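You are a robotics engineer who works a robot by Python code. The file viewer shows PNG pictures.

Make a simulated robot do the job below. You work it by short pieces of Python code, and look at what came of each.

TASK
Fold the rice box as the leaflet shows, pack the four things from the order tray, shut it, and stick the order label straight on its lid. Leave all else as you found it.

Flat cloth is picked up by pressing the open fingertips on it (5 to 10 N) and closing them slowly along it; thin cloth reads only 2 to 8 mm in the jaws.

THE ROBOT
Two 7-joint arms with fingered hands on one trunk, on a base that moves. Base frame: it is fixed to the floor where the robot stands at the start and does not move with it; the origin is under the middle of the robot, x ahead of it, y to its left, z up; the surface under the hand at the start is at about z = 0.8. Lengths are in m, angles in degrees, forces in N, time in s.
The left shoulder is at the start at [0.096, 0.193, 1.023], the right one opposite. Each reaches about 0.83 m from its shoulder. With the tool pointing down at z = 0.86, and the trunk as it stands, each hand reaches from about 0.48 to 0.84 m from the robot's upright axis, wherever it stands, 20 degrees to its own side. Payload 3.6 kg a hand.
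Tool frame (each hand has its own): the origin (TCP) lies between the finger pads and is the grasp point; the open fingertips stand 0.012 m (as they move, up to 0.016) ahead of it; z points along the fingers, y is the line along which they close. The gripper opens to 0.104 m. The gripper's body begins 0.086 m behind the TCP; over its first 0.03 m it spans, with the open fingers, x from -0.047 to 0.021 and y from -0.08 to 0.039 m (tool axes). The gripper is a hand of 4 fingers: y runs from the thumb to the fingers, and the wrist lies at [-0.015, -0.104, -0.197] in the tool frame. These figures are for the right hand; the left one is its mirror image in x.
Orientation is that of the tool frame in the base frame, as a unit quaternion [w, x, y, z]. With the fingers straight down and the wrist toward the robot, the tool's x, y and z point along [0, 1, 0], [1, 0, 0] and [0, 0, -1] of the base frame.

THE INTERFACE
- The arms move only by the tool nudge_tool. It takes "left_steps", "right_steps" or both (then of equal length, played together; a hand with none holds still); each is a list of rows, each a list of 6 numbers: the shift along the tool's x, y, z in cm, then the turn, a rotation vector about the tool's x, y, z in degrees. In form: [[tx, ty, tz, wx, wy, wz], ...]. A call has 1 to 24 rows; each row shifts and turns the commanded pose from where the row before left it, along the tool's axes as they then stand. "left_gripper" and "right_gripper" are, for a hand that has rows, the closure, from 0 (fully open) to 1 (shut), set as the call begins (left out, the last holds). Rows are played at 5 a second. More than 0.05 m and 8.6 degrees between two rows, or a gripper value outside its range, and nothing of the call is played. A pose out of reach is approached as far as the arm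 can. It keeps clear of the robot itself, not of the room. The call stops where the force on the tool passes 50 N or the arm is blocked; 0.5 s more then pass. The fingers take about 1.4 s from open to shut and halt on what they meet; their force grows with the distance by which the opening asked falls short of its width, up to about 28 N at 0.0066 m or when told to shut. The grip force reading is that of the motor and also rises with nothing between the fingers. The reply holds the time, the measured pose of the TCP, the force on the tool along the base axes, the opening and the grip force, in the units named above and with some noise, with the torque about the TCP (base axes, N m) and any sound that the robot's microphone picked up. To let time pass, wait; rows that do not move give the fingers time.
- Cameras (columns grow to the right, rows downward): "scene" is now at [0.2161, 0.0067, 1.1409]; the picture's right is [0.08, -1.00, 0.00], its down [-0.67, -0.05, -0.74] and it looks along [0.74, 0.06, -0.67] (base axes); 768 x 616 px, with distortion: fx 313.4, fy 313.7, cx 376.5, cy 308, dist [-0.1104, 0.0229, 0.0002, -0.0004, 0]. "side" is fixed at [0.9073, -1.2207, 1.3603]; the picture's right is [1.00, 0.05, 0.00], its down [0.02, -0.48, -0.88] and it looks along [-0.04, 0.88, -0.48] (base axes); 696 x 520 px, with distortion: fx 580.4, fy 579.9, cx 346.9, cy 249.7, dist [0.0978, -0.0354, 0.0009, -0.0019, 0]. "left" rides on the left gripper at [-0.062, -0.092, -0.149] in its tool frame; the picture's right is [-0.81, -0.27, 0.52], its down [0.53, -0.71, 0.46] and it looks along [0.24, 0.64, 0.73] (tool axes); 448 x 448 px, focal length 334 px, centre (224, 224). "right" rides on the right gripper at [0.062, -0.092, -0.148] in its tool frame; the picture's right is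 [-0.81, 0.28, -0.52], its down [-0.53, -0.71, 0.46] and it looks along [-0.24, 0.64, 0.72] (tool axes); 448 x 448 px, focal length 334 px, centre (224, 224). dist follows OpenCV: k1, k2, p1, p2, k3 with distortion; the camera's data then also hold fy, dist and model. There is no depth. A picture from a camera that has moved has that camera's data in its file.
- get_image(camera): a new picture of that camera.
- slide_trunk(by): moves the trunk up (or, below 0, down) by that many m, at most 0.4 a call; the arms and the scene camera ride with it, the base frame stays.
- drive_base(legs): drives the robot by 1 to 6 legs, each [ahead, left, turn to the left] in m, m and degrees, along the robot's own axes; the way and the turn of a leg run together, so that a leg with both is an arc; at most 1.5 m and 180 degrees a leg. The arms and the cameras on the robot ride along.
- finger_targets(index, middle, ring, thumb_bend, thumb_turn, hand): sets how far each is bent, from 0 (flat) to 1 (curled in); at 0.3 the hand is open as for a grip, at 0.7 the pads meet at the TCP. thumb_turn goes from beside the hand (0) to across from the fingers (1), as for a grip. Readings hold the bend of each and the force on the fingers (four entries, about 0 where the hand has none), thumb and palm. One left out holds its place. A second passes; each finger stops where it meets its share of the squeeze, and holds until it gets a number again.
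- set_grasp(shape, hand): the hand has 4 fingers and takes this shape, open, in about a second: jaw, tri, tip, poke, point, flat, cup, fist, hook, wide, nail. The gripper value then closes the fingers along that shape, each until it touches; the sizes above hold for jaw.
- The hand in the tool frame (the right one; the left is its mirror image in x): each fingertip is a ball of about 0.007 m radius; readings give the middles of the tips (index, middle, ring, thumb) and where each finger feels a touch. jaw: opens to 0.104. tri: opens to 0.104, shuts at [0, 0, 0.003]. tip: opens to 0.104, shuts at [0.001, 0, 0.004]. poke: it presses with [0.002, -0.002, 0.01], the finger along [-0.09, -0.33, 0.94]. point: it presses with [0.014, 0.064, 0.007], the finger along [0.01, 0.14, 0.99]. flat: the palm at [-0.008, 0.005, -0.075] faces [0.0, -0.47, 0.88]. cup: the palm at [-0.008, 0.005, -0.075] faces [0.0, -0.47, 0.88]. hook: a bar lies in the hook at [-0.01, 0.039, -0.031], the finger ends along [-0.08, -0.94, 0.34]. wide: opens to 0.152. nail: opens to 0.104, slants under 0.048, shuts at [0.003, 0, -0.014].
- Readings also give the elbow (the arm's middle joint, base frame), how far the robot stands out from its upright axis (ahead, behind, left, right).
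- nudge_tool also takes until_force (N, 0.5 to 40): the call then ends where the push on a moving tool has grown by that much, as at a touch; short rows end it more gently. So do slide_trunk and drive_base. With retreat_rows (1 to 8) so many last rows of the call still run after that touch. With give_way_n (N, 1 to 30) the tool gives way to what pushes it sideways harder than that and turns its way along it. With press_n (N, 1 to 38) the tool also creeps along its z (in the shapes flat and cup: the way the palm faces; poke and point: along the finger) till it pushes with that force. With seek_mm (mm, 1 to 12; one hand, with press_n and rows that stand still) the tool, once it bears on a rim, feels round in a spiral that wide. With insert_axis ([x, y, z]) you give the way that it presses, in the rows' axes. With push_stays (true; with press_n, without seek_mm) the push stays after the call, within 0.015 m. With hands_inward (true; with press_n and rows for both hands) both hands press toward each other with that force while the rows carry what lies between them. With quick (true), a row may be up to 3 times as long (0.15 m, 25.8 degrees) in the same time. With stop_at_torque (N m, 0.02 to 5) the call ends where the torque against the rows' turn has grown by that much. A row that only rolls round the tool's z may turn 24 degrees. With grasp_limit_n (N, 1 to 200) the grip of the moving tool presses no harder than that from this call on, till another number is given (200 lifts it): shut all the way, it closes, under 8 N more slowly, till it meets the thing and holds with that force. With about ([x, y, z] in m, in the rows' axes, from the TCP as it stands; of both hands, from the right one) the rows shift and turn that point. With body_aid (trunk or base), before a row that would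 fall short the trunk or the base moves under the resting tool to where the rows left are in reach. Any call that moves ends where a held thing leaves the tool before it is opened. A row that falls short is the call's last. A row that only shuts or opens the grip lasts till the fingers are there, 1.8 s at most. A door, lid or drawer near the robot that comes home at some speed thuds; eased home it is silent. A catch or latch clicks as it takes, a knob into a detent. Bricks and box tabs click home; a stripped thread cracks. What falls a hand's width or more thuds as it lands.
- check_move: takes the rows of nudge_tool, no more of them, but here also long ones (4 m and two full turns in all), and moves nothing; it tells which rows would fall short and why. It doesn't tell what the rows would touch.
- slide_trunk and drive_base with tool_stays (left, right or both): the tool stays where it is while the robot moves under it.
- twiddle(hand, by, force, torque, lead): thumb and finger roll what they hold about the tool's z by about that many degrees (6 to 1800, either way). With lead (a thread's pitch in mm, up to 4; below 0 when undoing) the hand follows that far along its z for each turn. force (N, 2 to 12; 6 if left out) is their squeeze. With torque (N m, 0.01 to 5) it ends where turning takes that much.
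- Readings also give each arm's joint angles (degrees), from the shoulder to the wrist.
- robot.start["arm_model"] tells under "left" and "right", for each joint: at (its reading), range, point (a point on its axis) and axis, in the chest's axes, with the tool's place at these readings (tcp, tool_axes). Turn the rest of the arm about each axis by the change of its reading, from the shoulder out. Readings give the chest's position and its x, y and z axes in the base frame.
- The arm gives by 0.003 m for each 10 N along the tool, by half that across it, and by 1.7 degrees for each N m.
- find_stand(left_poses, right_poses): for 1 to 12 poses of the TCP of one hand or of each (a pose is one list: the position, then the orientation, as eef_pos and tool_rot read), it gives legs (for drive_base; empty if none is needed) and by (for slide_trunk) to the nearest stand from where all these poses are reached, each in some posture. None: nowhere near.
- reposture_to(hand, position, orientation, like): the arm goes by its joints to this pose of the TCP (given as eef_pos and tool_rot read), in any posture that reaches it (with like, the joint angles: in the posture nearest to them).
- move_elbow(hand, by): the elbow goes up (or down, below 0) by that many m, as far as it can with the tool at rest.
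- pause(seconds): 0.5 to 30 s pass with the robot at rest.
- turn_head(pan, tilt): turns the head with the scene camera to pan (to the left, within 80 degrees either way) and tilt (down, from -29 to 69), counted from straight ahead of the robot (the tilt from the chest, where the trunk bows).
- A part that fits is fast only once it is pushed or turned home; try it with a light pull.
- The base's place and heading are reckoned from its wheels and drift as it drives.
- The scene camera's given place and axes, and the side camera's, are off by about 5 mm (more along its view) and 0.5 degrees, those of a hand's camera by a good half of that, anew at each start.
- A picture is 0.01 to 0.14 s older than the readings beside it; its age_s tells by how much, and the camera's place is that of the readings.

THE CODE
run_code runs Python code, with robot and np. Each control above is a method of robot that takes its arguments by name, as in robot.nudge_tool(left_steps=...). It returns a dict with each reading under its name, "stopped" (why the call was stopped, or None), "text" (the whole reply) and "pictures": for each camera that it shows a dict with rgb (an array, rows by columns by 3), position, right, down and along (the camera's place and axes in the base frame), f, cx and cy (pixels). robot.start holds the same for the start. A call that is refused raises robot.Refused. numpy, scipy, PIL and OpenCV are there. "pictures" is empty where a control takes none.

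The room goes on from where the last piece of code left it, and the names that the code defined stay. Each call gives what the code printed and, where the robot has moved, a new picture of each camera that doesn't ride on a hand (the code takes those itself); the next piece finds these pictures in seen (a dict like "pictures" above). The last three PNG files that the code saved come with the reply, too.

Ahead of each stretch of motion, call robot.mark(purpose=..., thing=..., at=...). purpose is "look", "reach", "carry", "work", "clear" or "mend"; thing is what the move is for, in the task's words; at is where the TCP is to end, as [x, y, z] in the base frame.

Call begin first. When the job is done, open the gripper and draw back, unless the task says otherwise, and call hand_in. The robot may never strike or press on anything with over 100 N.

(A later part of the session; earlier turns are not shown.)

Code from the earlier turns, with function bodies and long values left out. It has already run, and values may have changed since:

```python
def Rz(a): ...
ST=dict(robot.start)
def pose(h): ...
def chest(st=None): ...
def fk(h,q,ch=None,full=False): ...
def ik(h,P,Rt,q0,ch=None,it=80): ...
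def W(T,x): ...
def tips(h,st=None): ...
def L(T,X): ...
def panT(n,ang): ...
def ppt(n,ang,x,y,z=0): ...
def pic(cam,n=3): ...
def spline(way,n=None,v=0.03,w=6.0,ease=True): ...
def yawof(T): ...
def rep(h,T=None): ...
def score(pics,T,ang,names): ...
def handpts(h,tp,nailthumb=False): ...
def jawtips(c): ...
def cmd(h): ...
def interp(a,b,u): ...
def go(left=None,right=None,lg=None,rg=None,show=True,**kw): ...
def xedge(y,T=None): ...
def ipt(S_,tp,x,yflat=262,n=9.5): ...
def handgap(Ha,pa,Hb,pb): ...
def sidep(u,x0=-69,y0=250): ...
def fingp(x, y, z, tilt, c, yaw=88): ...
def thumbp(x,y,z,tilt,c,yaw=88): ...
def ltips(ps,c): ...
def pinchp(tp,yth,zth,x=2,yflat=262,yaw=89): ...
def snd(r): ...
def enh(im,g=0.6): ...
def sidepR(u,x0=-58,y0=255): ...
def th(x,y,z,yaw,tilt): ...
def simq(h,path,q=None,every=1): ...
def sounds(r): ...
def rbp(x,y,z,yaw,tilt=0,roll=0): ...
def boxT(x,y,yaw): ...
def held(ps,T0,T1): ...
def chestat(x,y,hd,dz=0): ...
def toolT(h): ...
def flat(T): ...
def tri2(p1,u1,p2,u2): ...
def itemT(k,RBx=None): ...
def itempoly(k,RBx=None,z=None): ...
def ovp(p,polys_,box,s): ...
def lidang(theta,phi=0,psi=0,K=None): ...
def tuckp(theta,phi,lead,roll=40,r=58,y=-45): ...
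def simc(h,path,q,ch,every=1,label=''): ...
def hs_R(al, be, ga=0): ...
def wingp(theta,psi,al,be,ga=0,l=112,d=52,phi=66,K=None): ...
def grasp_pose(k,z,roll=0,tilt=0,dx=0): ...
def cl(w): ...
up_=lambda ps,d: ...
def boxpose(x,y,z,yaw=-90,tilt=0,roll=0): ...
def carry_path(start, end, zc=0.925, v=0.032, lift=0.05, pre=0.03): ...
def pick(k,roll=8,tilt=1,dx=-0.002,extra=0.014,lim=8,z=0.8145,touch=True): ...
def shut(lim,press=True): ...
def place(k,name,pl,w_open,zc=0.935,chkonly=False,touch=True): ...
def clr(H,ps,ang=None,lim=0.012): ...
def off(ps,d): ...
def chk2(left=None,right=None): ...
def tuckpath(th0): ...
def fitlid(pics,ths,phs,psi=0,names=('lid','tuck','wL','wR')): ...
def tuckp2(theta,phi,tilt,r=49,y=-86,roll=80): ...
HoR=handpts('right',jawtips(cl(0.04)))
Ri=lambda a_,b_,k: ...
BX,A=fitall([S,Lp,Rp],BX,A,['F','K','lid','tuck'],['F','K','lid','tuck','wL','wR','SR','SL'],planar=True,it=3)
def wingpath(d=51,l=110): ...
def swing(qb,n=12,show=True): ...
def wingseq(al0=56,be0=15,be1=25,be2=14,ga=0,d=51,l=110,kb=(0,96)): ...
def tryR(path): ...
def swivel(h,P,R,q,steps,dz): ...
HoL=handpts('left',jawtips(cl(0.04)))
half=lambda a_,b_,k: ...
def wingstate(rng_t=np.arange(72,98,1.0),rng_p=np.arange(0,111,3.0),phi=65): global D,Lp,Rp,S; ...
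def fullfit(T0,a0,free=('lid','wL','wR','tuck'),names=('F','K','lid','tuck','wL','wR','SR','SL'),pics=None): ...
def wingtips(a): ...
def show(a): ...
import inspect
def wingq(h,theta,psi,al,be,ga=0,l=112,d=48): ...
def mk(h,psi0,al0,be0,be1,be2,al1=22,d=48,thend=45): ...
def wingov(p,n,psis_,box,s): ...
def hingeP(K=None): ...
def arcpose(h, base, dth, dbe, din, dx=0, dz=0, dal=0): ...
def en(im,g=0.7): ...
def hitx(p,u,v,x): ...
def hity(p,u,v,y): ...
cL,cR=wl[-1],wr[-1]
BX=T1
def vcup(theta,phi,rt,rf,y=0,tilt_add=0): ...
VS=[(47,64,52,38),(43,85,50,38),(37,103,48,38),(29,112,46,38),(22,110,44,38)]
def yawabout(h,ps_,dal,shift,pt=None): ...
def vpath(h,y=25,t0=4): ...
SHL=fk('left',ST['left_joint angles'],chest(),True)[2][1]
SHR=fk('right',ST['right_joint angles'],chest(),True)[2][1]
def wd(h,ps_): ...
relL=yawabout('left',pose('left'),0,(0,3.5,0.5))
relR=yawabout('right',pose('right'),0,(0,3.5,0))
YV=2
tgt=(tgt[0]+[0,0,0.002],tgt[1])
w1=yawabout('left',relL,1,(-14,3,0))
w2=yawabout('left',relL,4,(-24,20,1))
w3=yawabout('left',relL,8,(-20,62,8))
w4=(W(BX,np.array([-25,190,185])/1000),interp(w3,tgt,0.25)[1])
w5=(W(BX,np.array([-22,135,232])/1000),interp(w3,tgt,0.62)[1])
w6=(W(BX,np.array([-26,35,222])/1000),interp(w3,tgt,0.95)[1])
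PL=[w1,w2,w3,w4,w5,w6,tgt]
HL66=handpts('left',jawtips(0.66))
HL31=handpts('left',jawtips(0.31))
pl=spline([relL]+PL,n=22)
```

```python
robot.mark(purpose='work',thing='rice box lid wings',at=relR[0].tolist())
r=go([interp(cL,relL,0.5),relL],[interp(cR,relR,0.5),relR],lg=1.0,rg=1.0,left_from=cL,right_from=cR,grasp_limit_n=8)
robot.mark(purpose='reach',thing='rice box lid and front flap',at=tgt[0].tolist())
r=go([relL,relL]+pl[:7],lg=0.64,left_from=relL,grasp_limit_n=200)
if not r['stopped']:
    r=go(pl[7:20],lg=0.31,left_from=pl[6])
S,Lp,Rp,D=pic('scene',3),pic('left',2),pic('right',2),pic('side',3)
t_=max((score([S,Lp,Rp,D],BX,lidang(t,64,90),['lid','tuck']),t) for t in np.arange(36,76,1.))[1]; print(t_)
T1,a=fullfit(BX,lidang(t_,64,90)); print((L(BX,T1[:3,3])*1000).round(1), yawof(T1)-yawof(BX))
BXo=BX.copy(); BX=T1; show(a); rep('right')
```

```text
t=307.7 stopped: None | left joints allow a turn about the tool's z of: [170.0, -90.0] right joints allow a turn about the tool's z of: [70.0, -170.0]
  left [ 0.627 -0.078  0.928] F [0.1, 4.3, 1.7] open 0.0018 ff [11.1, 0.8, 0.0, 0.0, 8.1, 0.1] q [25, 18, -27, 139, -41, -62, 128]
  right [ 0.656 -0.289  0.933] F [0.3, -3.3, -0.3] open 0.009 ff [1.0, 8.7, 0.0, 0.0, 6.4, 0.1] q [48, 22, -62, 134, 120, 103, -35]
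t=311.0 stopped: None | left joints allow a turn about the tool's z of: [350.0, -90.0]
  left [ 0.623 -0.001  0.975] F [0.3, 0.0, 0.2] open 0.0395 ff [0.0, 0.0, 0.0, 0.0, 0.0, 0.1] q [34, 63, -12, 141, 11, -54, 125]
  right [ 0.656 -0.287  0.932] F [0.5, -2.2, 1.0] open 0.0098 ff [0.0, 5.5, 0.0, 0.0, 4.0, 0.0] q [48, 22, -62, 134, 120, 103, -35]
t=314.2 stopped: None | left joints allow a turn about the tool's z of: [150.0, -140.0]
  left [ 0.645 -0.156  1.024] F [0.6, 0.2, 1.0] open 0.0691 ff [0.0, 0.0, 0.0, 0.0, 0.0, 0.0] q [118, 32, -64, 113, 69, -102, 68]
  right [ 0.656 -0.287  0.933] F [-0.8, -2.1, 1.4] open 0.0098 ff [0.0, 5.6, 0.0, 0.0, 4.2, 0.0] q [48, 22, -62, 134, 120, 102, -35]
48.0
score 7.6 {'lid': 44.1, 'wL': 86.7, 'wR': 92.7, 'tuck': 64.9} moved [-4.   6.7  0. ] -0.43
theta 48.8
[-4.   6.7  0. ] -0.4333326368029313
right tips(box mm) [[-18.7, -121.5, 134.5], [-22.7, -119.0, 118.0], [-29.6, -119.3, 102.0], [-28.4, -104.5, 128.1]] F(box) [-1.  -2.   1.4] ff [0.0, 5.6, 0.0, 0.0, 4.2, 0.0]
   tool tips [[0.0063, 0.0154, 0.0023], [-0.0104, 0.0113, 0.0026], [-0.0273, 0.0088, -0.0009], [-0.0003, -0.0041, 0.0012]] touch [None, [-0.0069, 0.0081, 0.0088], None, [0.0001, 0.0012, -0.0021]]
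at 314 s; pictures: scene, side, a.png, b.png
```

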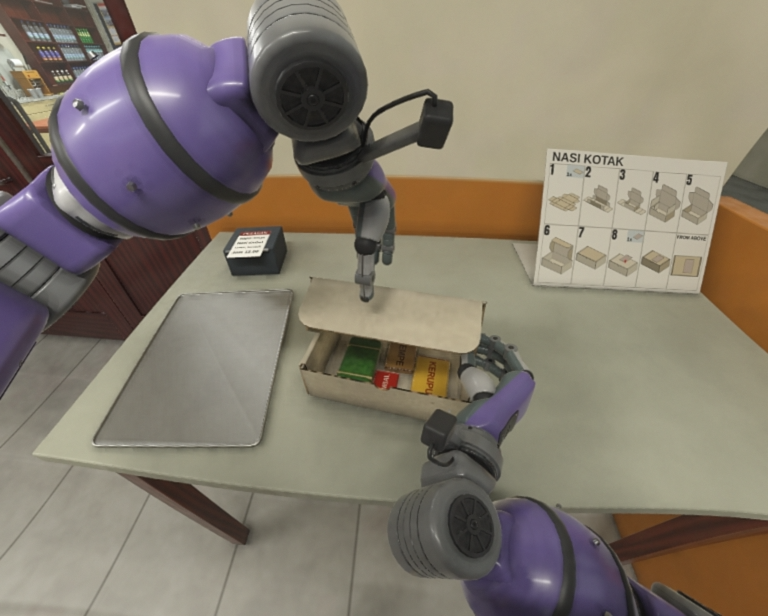

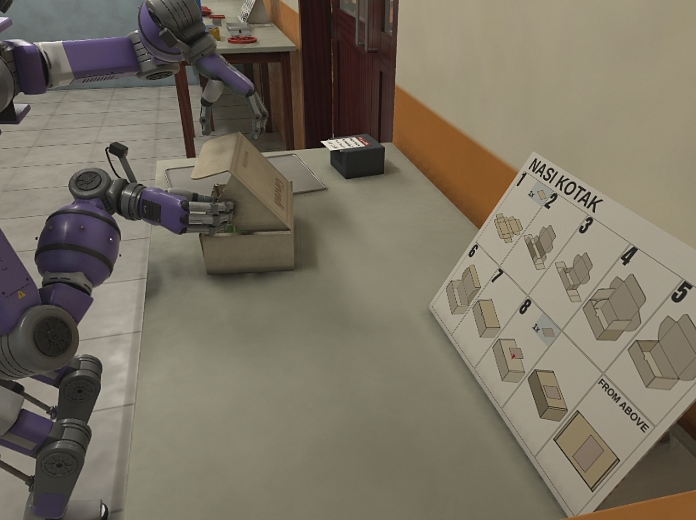

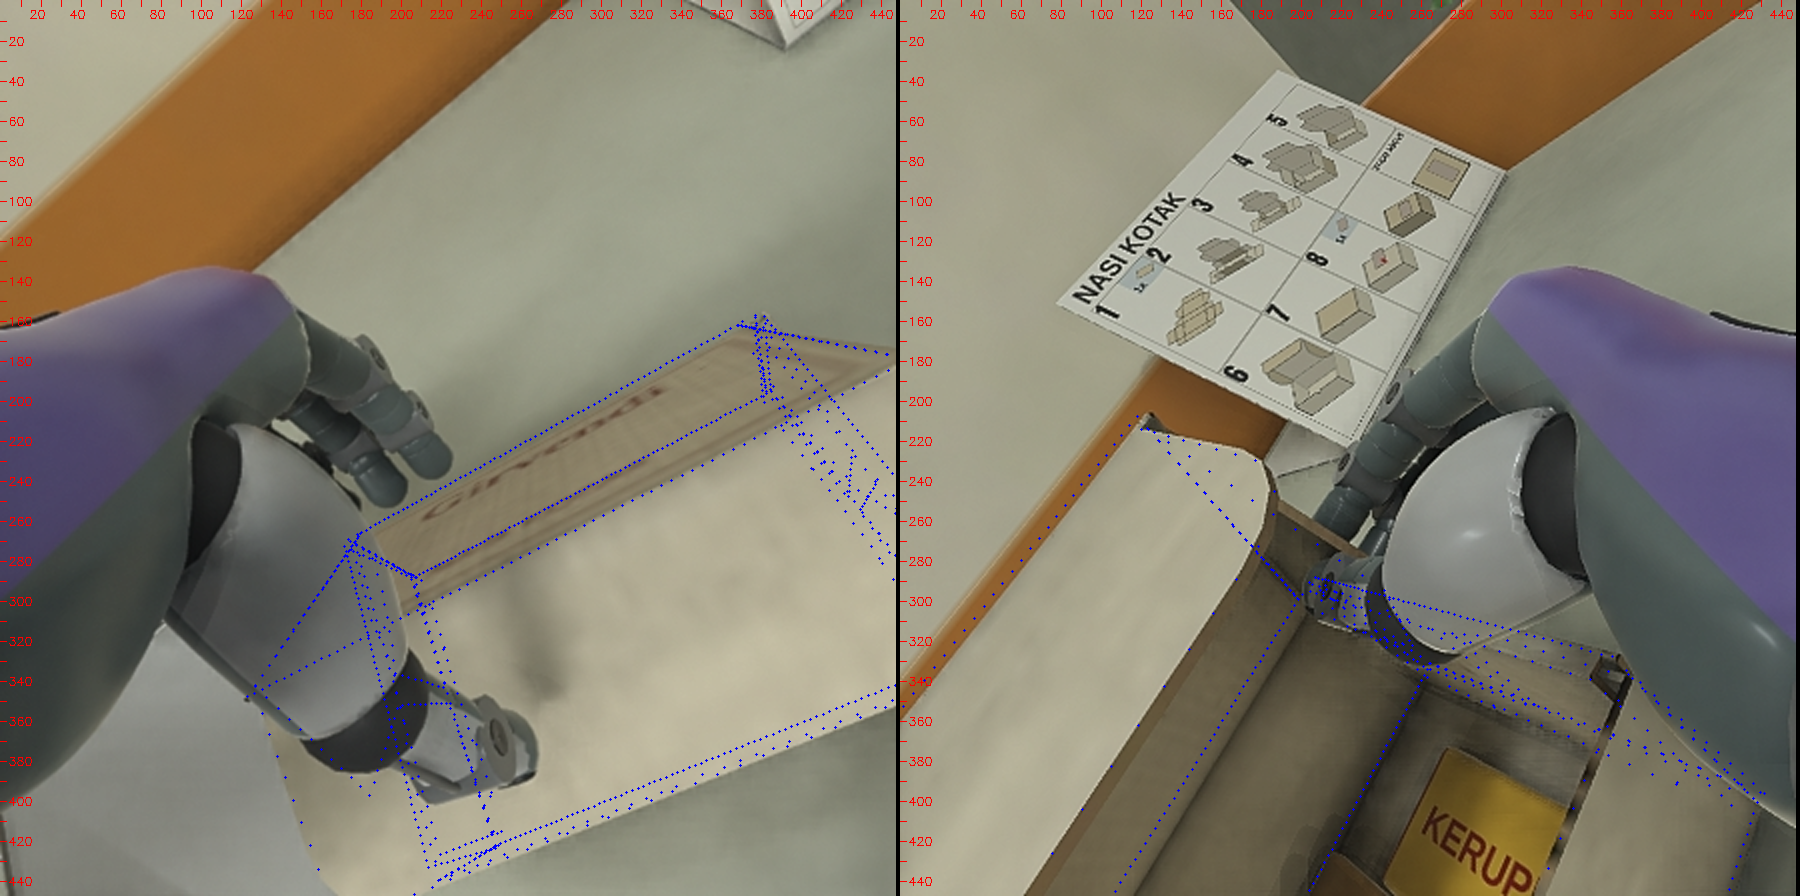

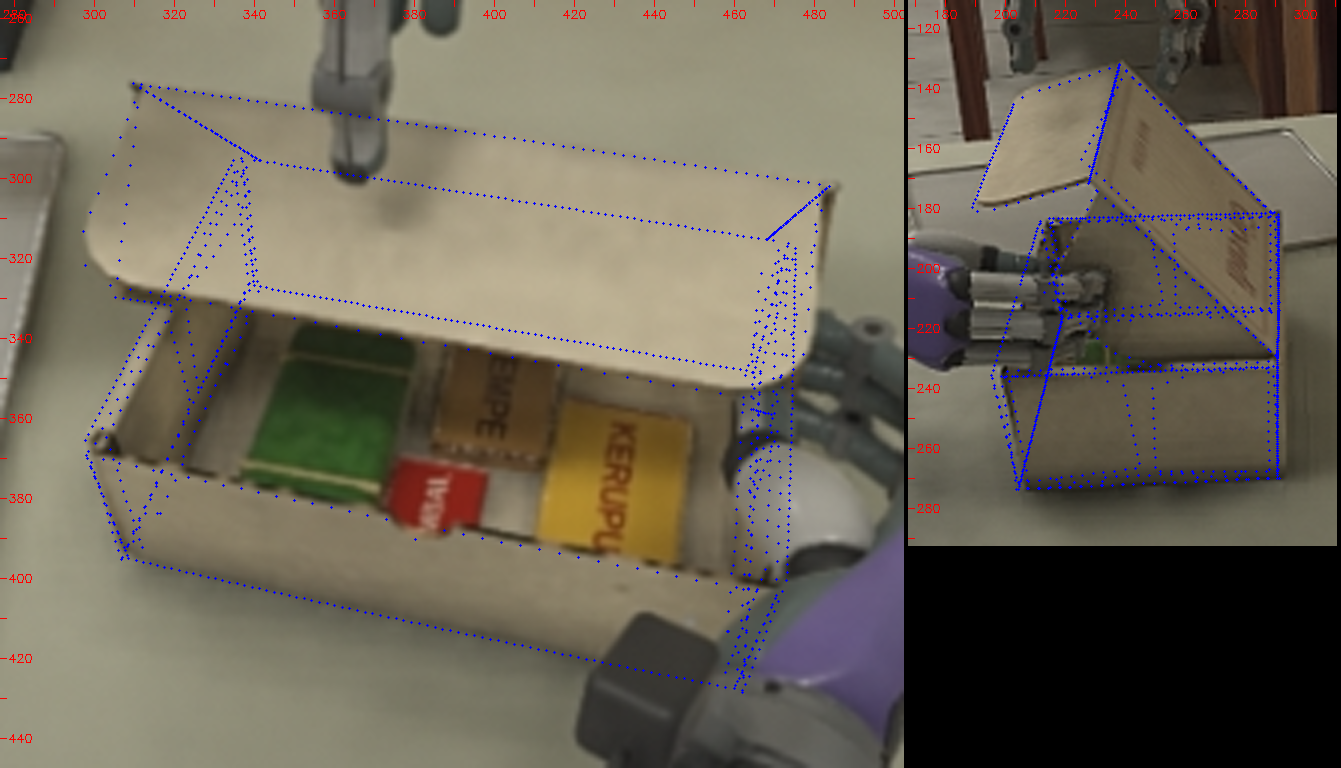

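```python
T1,a=fullfit(BX,a,pics=[S,Rp,D]); print((L(BX,T1[:3,3])*1000).round(1), yawof(T1)-yawof(BX)); BX=T1
A['tuck']=64.5
b=pose('right')
r1=yawabout('right',b,-2,(-14,2,0)); r2=yawabout('right',b,-8,(-25,19,1)); r3=yawabout('right',b,-14,(-22,62,6)); r4=yawabout('right',b,-12,(15,110,20))
pr=spline([b,r1,r2,r3,r4],n=8)
HR64=handpts('right',jawtips(0.64))
tgt,c0,_=vcup(49,64.5,52,38,y=YV); tgt=(tgt[0]+[0,0,0.002],tgt[1]); print(c0)
for w in pr: print((L(BX,w[0])*1000).round(),wd('right',w),clr(HR64,w,lidang(49,64,88),0.02))
VS=[(49,64.5,52,38),(44,85,50,38),(37,103,48,38),(29,112,46,38),(22,110,44,38)]
chk2([tgt]*4+[vcup(*v,y=YV)[0] for v in VS[1:]],[r1,r2,r3,r4]+[r4]*4)
```

```text
score 8.8 {'lid': 44.6, 'wL': 87.4, 'wR': 92.4, 'tuck': 64.2} moved [ 2.6 -0.3  0. ] 0.27
theta 48.3
[ 2.6 -0.3  0. ] 0.2728527116792199
0.30664681009830563
[ -45. -110.  129.] 289 {'idxD-wR': 10, 'midD-wR': 11, 'ringD-wR': 15, 'ringD-TR': 18}
[ -53. -119.  129.] 289 {'thD-wR': 14, 'idxD-wR': 19, 'midD-wR': 19}
[ -56. -134.  130.] 287 {'thD-wR': 3}
[ -55. -158.  133.] 280 {'thD-wR': 9, 'thP-wR': 18}
[ -50. -179.  136.] 271 {}
[ -40. -196.  140.] 262 {}
[ -28. -208.  145.] 258 {}
[ -16. -218.  149.] 257 {}
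every row is in reach
left fingertips at the last pose, as now bent (base frame): [[0.663, -0.183, 0.942], [0.66, -0.166, 0.943], [0.656, -0.15, 0.945], [0.593, -0.185, 0.89]]
right fingertips at the last pose, as now bent (base frame): [[0.69, -0.408, 0.958], [0.687, -0.405, 0.942], [0.68, -0.405, 0.926], [0.683, -0.391, 0.952]]
at 314 s; pictures: scene, side
```

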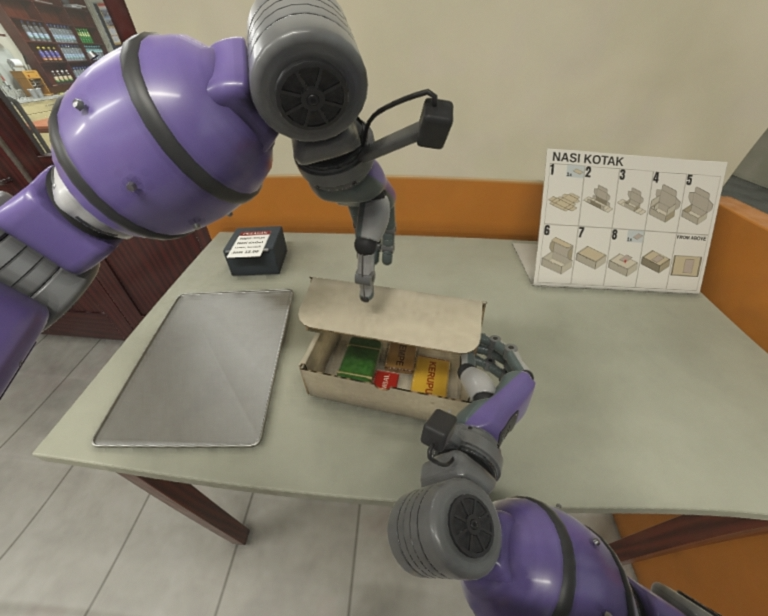

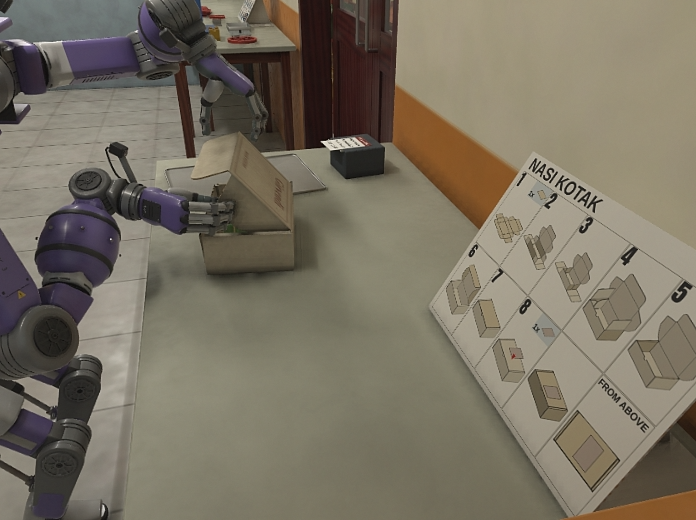

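```python
r1=yawabout('right',b,-2,(-17,2,0)); r2=yawabout('right',b,-8,(-32,19,1)); r3=yawabout('right',b,-14,(-28,64,6))
pr=spline([b,r1,r2,r3,r4],n=8)
print([wd('right',w) for w in pr],[clr(HR64,w,lidang(48.5,64,88),0.02) for w in pr[1:4]])
tgt,c0,_=vcup(48.5,64.5,52,38,y=YV); tgt=(tgt[0]+[0,0,0.001],tgt[1])
robot.mark(purpose='reach',thing='rice box lid and front flap',at=tgt[0].tolist())
mid=(W(BX,(L(BX,tgt[0])*1000+[1,6,18])/1000),interp(pose('left'),tgt,0.7)[1])
r=go(spline([pose('left'),mid,tgt],n=4))
robot.mark(purpose='clear',thing='rice box lid wing',at=r4[0].tolist())
r=go(right=[b]+pr,rg=0.64,grasp_limit_n=200)
rep('left')
S,Lp,Rp,D=pic('scene',3),pic('left',2),pic('right',2),pic('side',3)
T1,a=fullfit(BX,a,pics=[S,Rp,D]); print((L(BX,T1[:3,3])*1000).round(1), yawof(T1)-yawof(BX)); BX=T1; show(a)
```

```text
[287, 287, 284, 276, 267, 259, 256, 257] [{'thD-wR': 17, 'idxD-wR': 18, 'midD-wR': 18}, {'thD-wR': 9}, {'thD-wR': 13}]
t=315.3 stopped: None | left joints allow a turn about the tool's z of: [150.0, -130.0]
  left [ 0.647 -0.178  0.99 ] F [0.1, -0.1, -0.6] open 0.0691 ff [0.1, 0.1, 0.0, 0.1, 0.1, 0.1] q [116, 27, -68, 112, 67, -102, 68]
  right [ 0.656 -0.287  0.933] F [-0.4, -1.0, 0.7] open 0.0098 ff [0.1, 5.5, 0.0, 0.1, 4.1, 0.0] q [48, 22, -62, 134, 120, 102, -35]
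t=318.6 stopped: None | right joints allow a turn about the tool's z of: [20.0, -180.0]
  left [ 0.647 -0.178  0.99 ] F [-0.1, -0.4, 0.9] open 0.0694 ff [0.0, 0.0, 0.0, 0.1, 0.3, 0.1] q [116, 27, -68, 112, 67, -102, 68]
  right [ 0.683 -0.395  0.952] F [0.2, -0.2, -0.2] open 0.0379 ff [0.0, 0.0, 0.0, 0.0, 0.0, 0.0] q [32, 20, -37, 141, 119, 92, -44]
left tips(box mm) [[14.4, -4.9, 174.3], [14.6, 11.8, 174.4], [14.4, 29.2, 178.4], [-71.5, 1.1, 192.1]] F(box) [-0.1 -0.4  0.9] ff [0.0, 0.0, 0.0, 0.1, 0.3, 0.1]
   tool tips [[-0.006, 0.0431, 0.0038], [0.0107, 0.0434, 0.0036], [0.0281, 0.0425, -0.0004], [0.0005, -0.0446, 0.0026]] touch None
score 7.6 {'lid': 43.8, 'wL': 85.4, 'wR': 94.2, 'tuck': 61.0} moved [1.1 1.2 0. ] 0.08
theta 49.1
[1.1 1.2 0. ] 0.07809544651305789
at 319 s; pictures: scene, side, a.png, b.png
```

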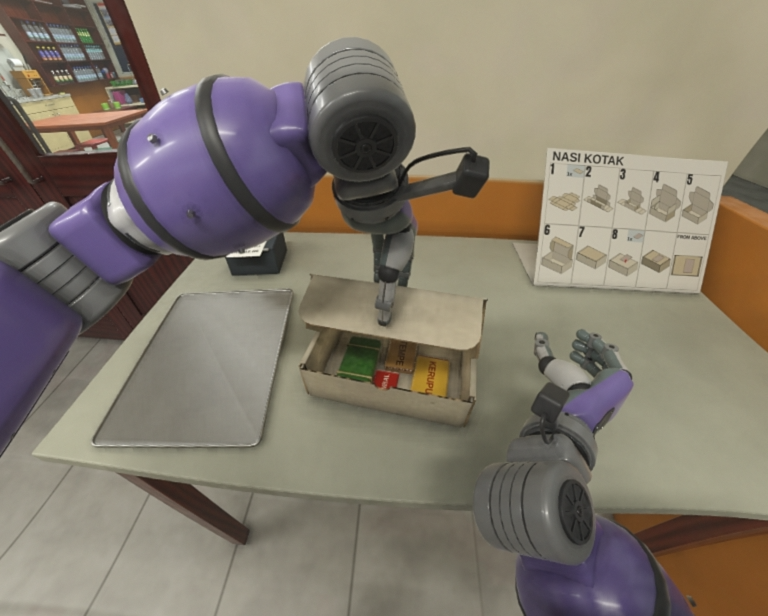

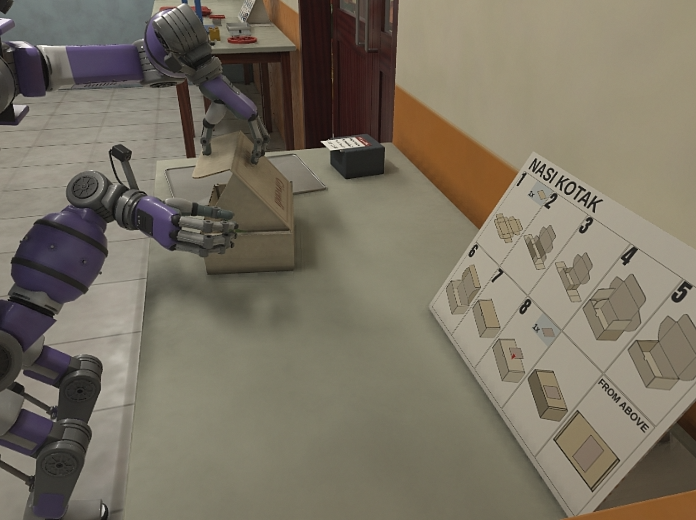

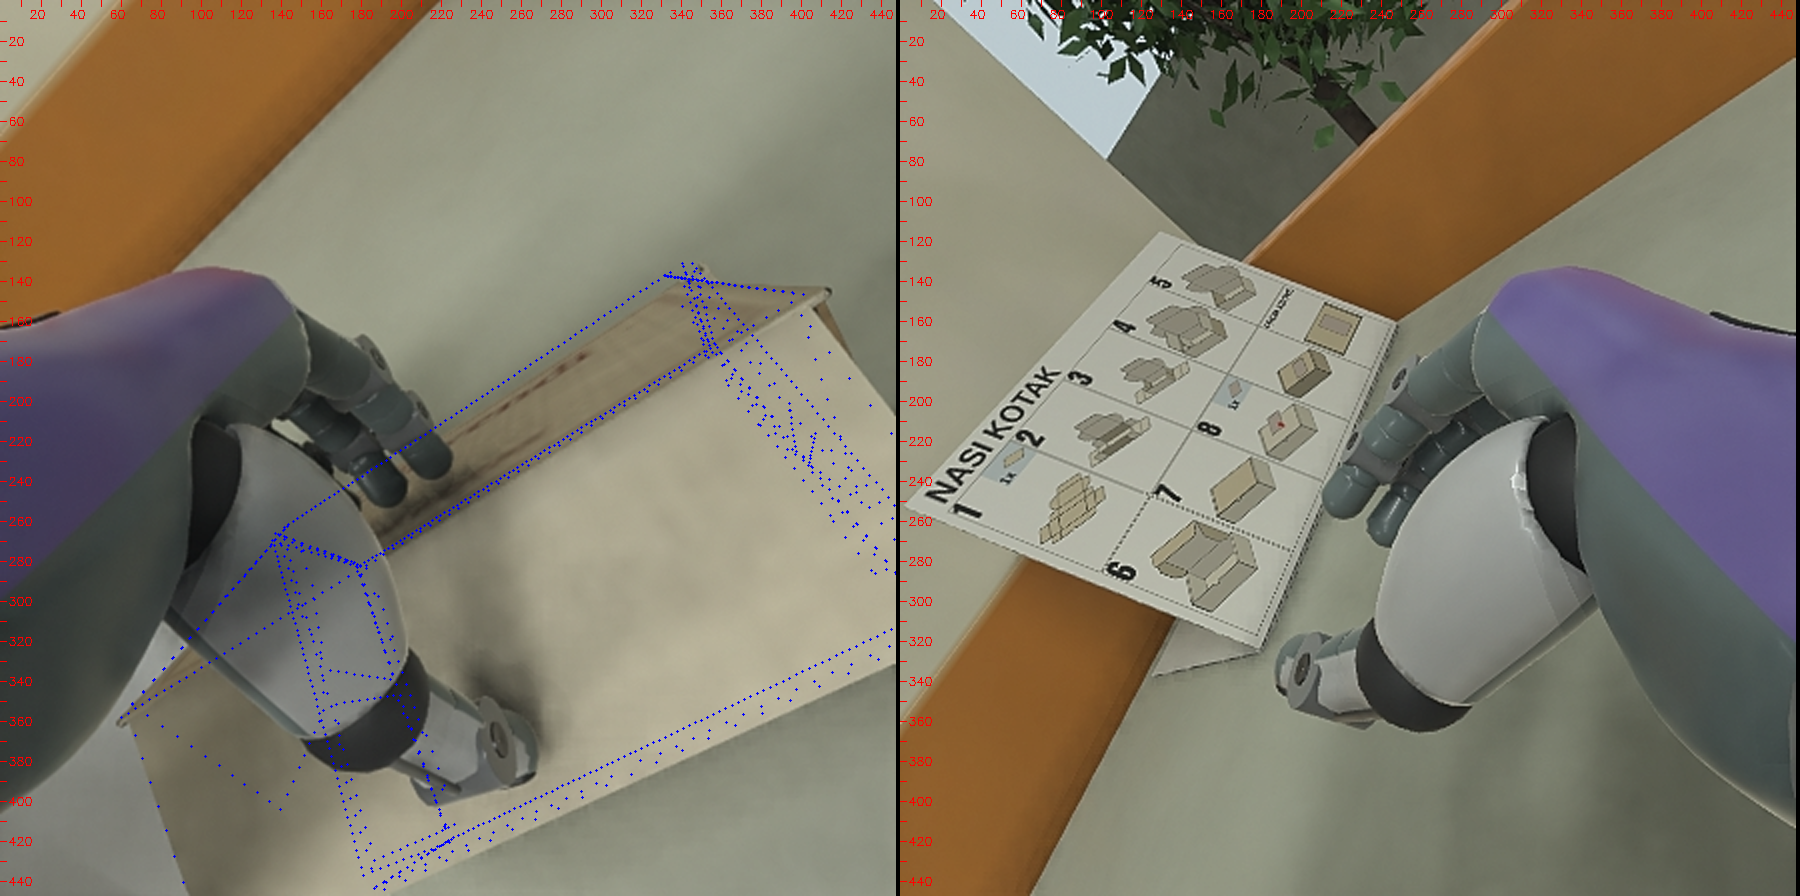

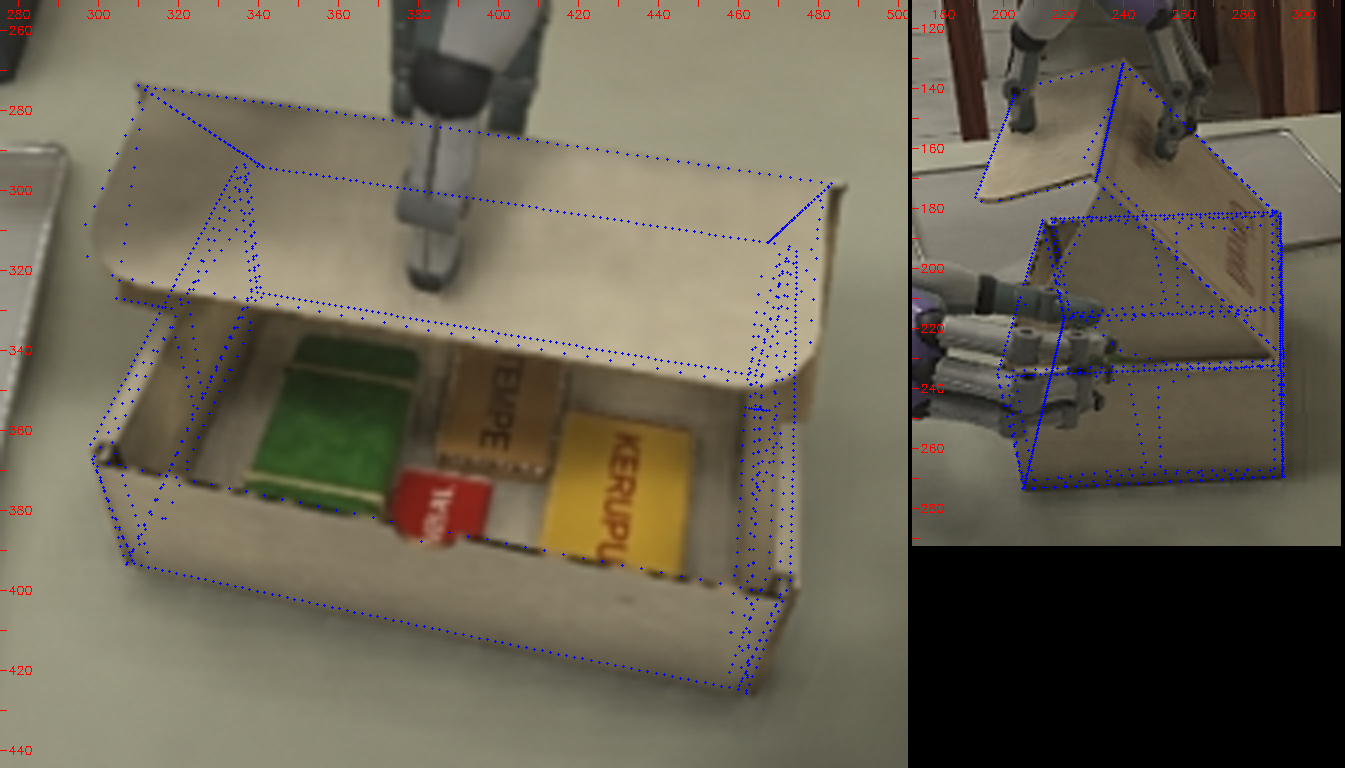

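```python
robot.mark(purpose='work',thing='rice box lid and front flap',at=vcup(22,110,44,38,y=YV)[0][0].tolist())
k0=np.array([49,64.5,52,38]);k1=np.array([43,88,50,38]);k2=np.array([36,108,48,38])
prev=None
for ka,kb in ((k0,k1),(k1,k2)):
    ws=[vcup(*(ka+(kb-ka)*f),y=YV) for f in (0.35,0.7,1)]
    r=go([w[0] for w in ws],lg=float(ws[-1][1]+0.008),left_from=prev); prev=ws[-1][0]; rep('left')
    if r['stopped']: break
S,Lp,Rp,D=pic('scene',3),pic('left',2),pic('right',2),pic('side',3)
best=max((score([S,Lp,D],BX,lidang(t,f,89),['lid','tuck']),t,f) for t in np.arange(28,48,1.5) for f in np.arange(80,120,3.)); print(best)
T1,a=fullfit(BX,lidang(best[1],best[2],89),pics=[S,Lp,D]); print((L(BX,T1[:3,3])*1000).round(1), yawof(T1)-yawof(BX)); BXo=BX; BX=T1; show(a)
```

```text
t=319.7 stopped: None | left joints allow a turn about the tool's z of: [240.0, -130.0]
  left [ 0.643 -0.178  0.968] F [-1.2, -0.2, 1.8] open 0.0485 ff [1.1, 0.1, 0.2, 0.0, 3.1, 0.0] q [111, 33, -73, 129, 46, -97, 77]
  right [ 0.683 -0.395  0.952] F [0.3, 0.6, 1.2] open 0.0379 ff [0.1, 0.1, 0.0, 0.0, 0.0, 0.1] q [31, 20, -37, 141, 118, 92, -44]
left tips(box mm) [[-1.1, -5.9, 163.4], [0.2, 10.9, 164.1], [-3.0, 27.0, 165.7], [-62.2, 0.4, 157.0]] F(box) [-1.2 -0.1  1.8] ff [1.1, 0.1, 0.2, 0.0, 3.1, 0.0]
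   tool tips [[-0.0059, 0.031, 0.0042], [0.011, 0.0323, 0.0036], [0.027, 0.0293, 0.0016], [0.0002, -0.0304, 0.0032]] touch [[-0.0059, 0.0272, 0.0078], None, None, [-0.0002, -0.0262, 0.0073]]
t=321.0 stopped: None | left joints allow a turn about the tool's z of: [270.0, -20.0]
  left [ 0.638 -0.178  0.949] F [-1.7, -0.2, 2.0] open 0.052 ff [0.0, 0.1, 0.0, 0.0, 3.0, 0.0] q [106, 36, -84, 140, 18, -96, 84]
  right [ 0.683 -0.395  0.952] F [-0.2, -0.3, 0.3] open 0.0379 ff [0.0, 0.1, 0.0, 0.2, 0.1, 0.1] q [32, 20, -37, 142, 118, 92, -44]
left tips(box mm) [[-6.9, -5.7, 153.7], [-5.9, 10.8, 155.0], [-8.1, 28.1, 158.2], [-67.8, 0.4, 128.4]] F(box) [-1.7  0.   2. ] ff [0.0, 0.1, 0.0, 0.0, 3.0, 0.0]
   tool tips [[-0.006, 0.0316, 0.0045], [0.0106, 0.0329, 0.0037], [0.0278, 0.0321, -0.0001], [-0.0003, -0.0344, 0.0022]] touch [None, None, None, [0.0012, -0.0308, 0.008]]
(np.float64(9.96464704652498), np.float64(34.0), np.float64(104.0))
score 6.3 {'lid': 59.7, 'wL': 83.8, 'wR': 86.0, 'tuck': 105.1} moved [ 2.  -1.1  0. ] -0.28
theta 33.1
[ 2.  -1.1  0. ] -0.2803486106829878
at 321 s; pictures: scene, side, a.png, b.png
```

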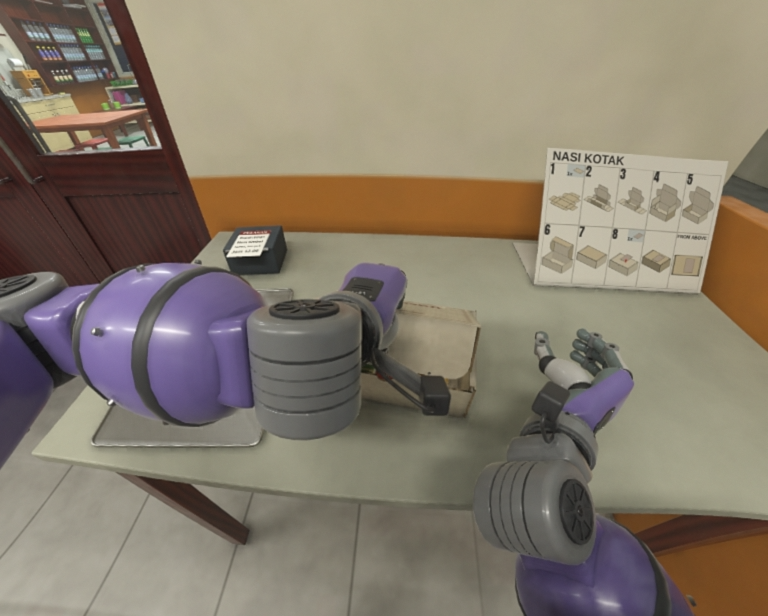

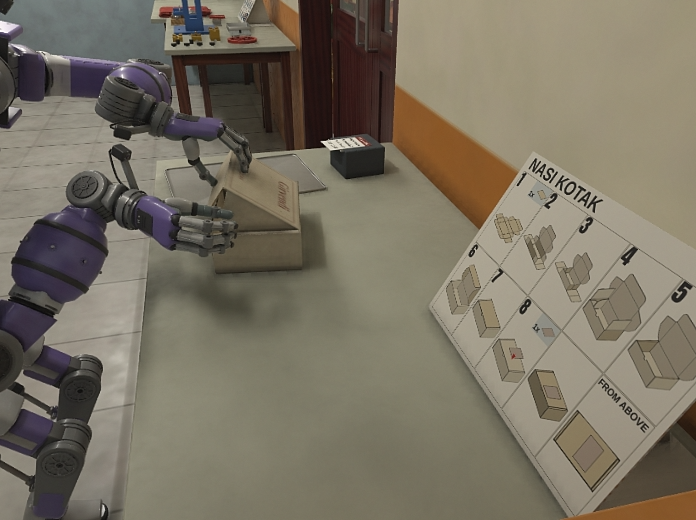

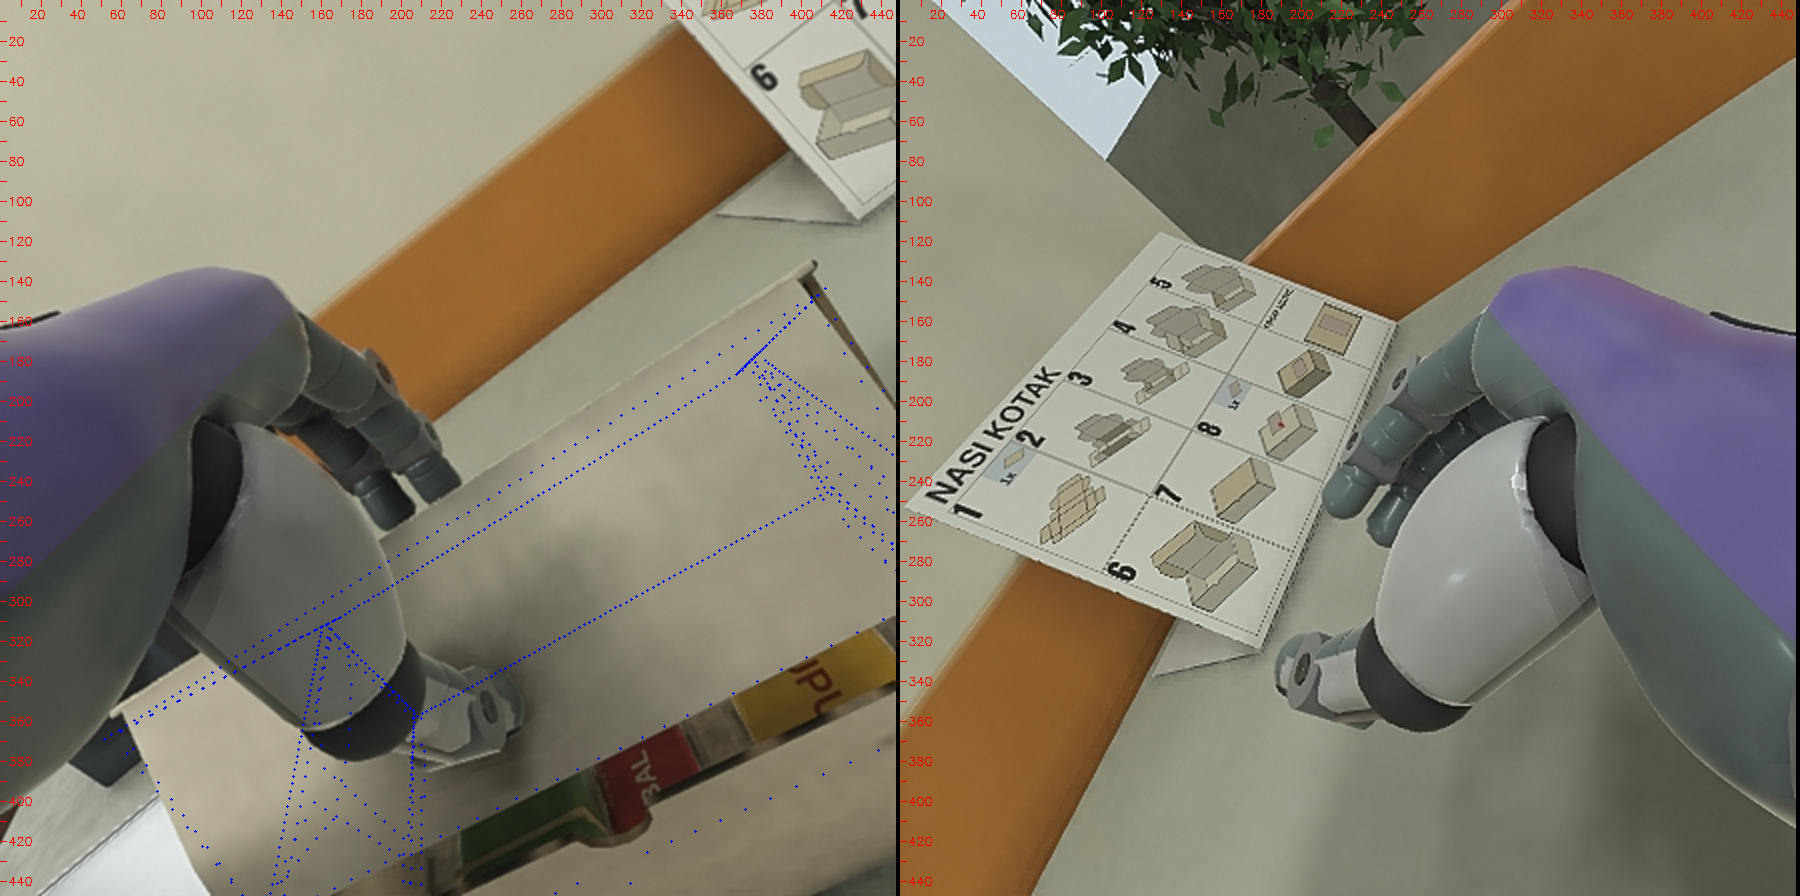

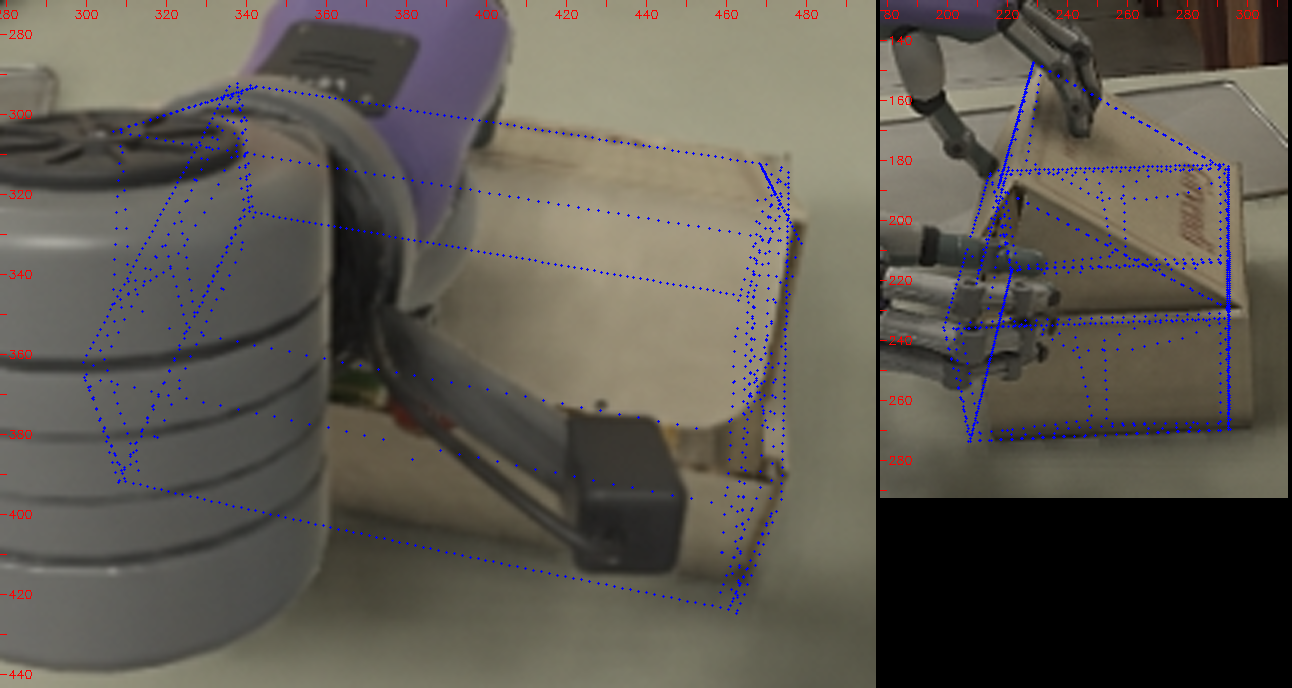

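```python
BX=BXo.copy()
def shiftT(T,dx,dy=0,dyaw=0):
    M=np.eye(4); M[:3,:3]=Rz(dyaw); M[:3,3]=[dx/1000,dy/1000,0]; return T@M
best=max((score([S,Lp,D],shiftT(BX,dx),lidang(34,100,89),['F','K','SR']),dx) for dx in np.arange(0,26,1.5)); print(best); T0=shiftT(BX,best[1])
best=max((score([S,Lp,D],T0,lidang(t,f,89),['lid','tuck']),t,f) for t in np.arange(28,44,1.) for f in np.arange(80,116,2.)); print(best)
T1,a=fullfit(T0,lidang(best[1],best[2],89),free=('lid','tuck'),pics=[S,Lp,D]); print((L(BX,T1[:3,3])*1000).round(1), yawof(T1)-yawof(BX)); BX=T1; show(a); rep('left')
print('tuck tip',(ppt('tuck',a,384,0)*1000).round(1),'crease',(ppt('tuck',a,311,0)*1000).round(1),'F top',(ppt('F',a,-157,50)*1000).round(1))
print((L(BX@panT('tuck',a),tips('left')[3])*1000-[311,0,0]).round(1),(L(BX@panT('lid',a),tips('left')[:3])*1000-[311,0,0]).round(1))
```

```text
(np.float64(7.811016041599152), np.float64(13.5))
(np.float64(10.562815820944387), np.float64(33.0), np.float64(88.0))
score 7.4 {'lid': 59.2, 'tuck': 86.6} moved [-0.9 -2.1  0. ] 0.61
theta 33.7
[12.6 -2.1  0. ] 0.6142854811272862
left tips(box mm) [[-19.5, -3.4, 153.7], [-18.4, 13.2, 155.0], [-20.4, 30.4, 158.2], [-80.4, 3.4, 128.4]] F(box) [-1.7  0.   2. ] ff [0.0, 0.1, 0.0, 0.0, 3.0, 0.0]
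   tool tips [[-0.006, 0.0316, 0.0045], [0.0106, 0.0329, 0.0037], [0.0278, 0.0321, -0.0001], [-0.0003, -0.0344, 0.0022]] touch [None, None, None, [0.0012, -0.0308, 0.008]]
tuck tip [-89.3   0.  105. ] crease [-45.3   0.  163.3] F top [-85.9  50.   77.7]
[49.   3.4 -7. ] [[-26.7  -3.4  -6.4]
 [-27.   13.2  -8.1]
 [-23.6  30.4  -9.6]]
at 321 s; pictures: a.png, b.png
```

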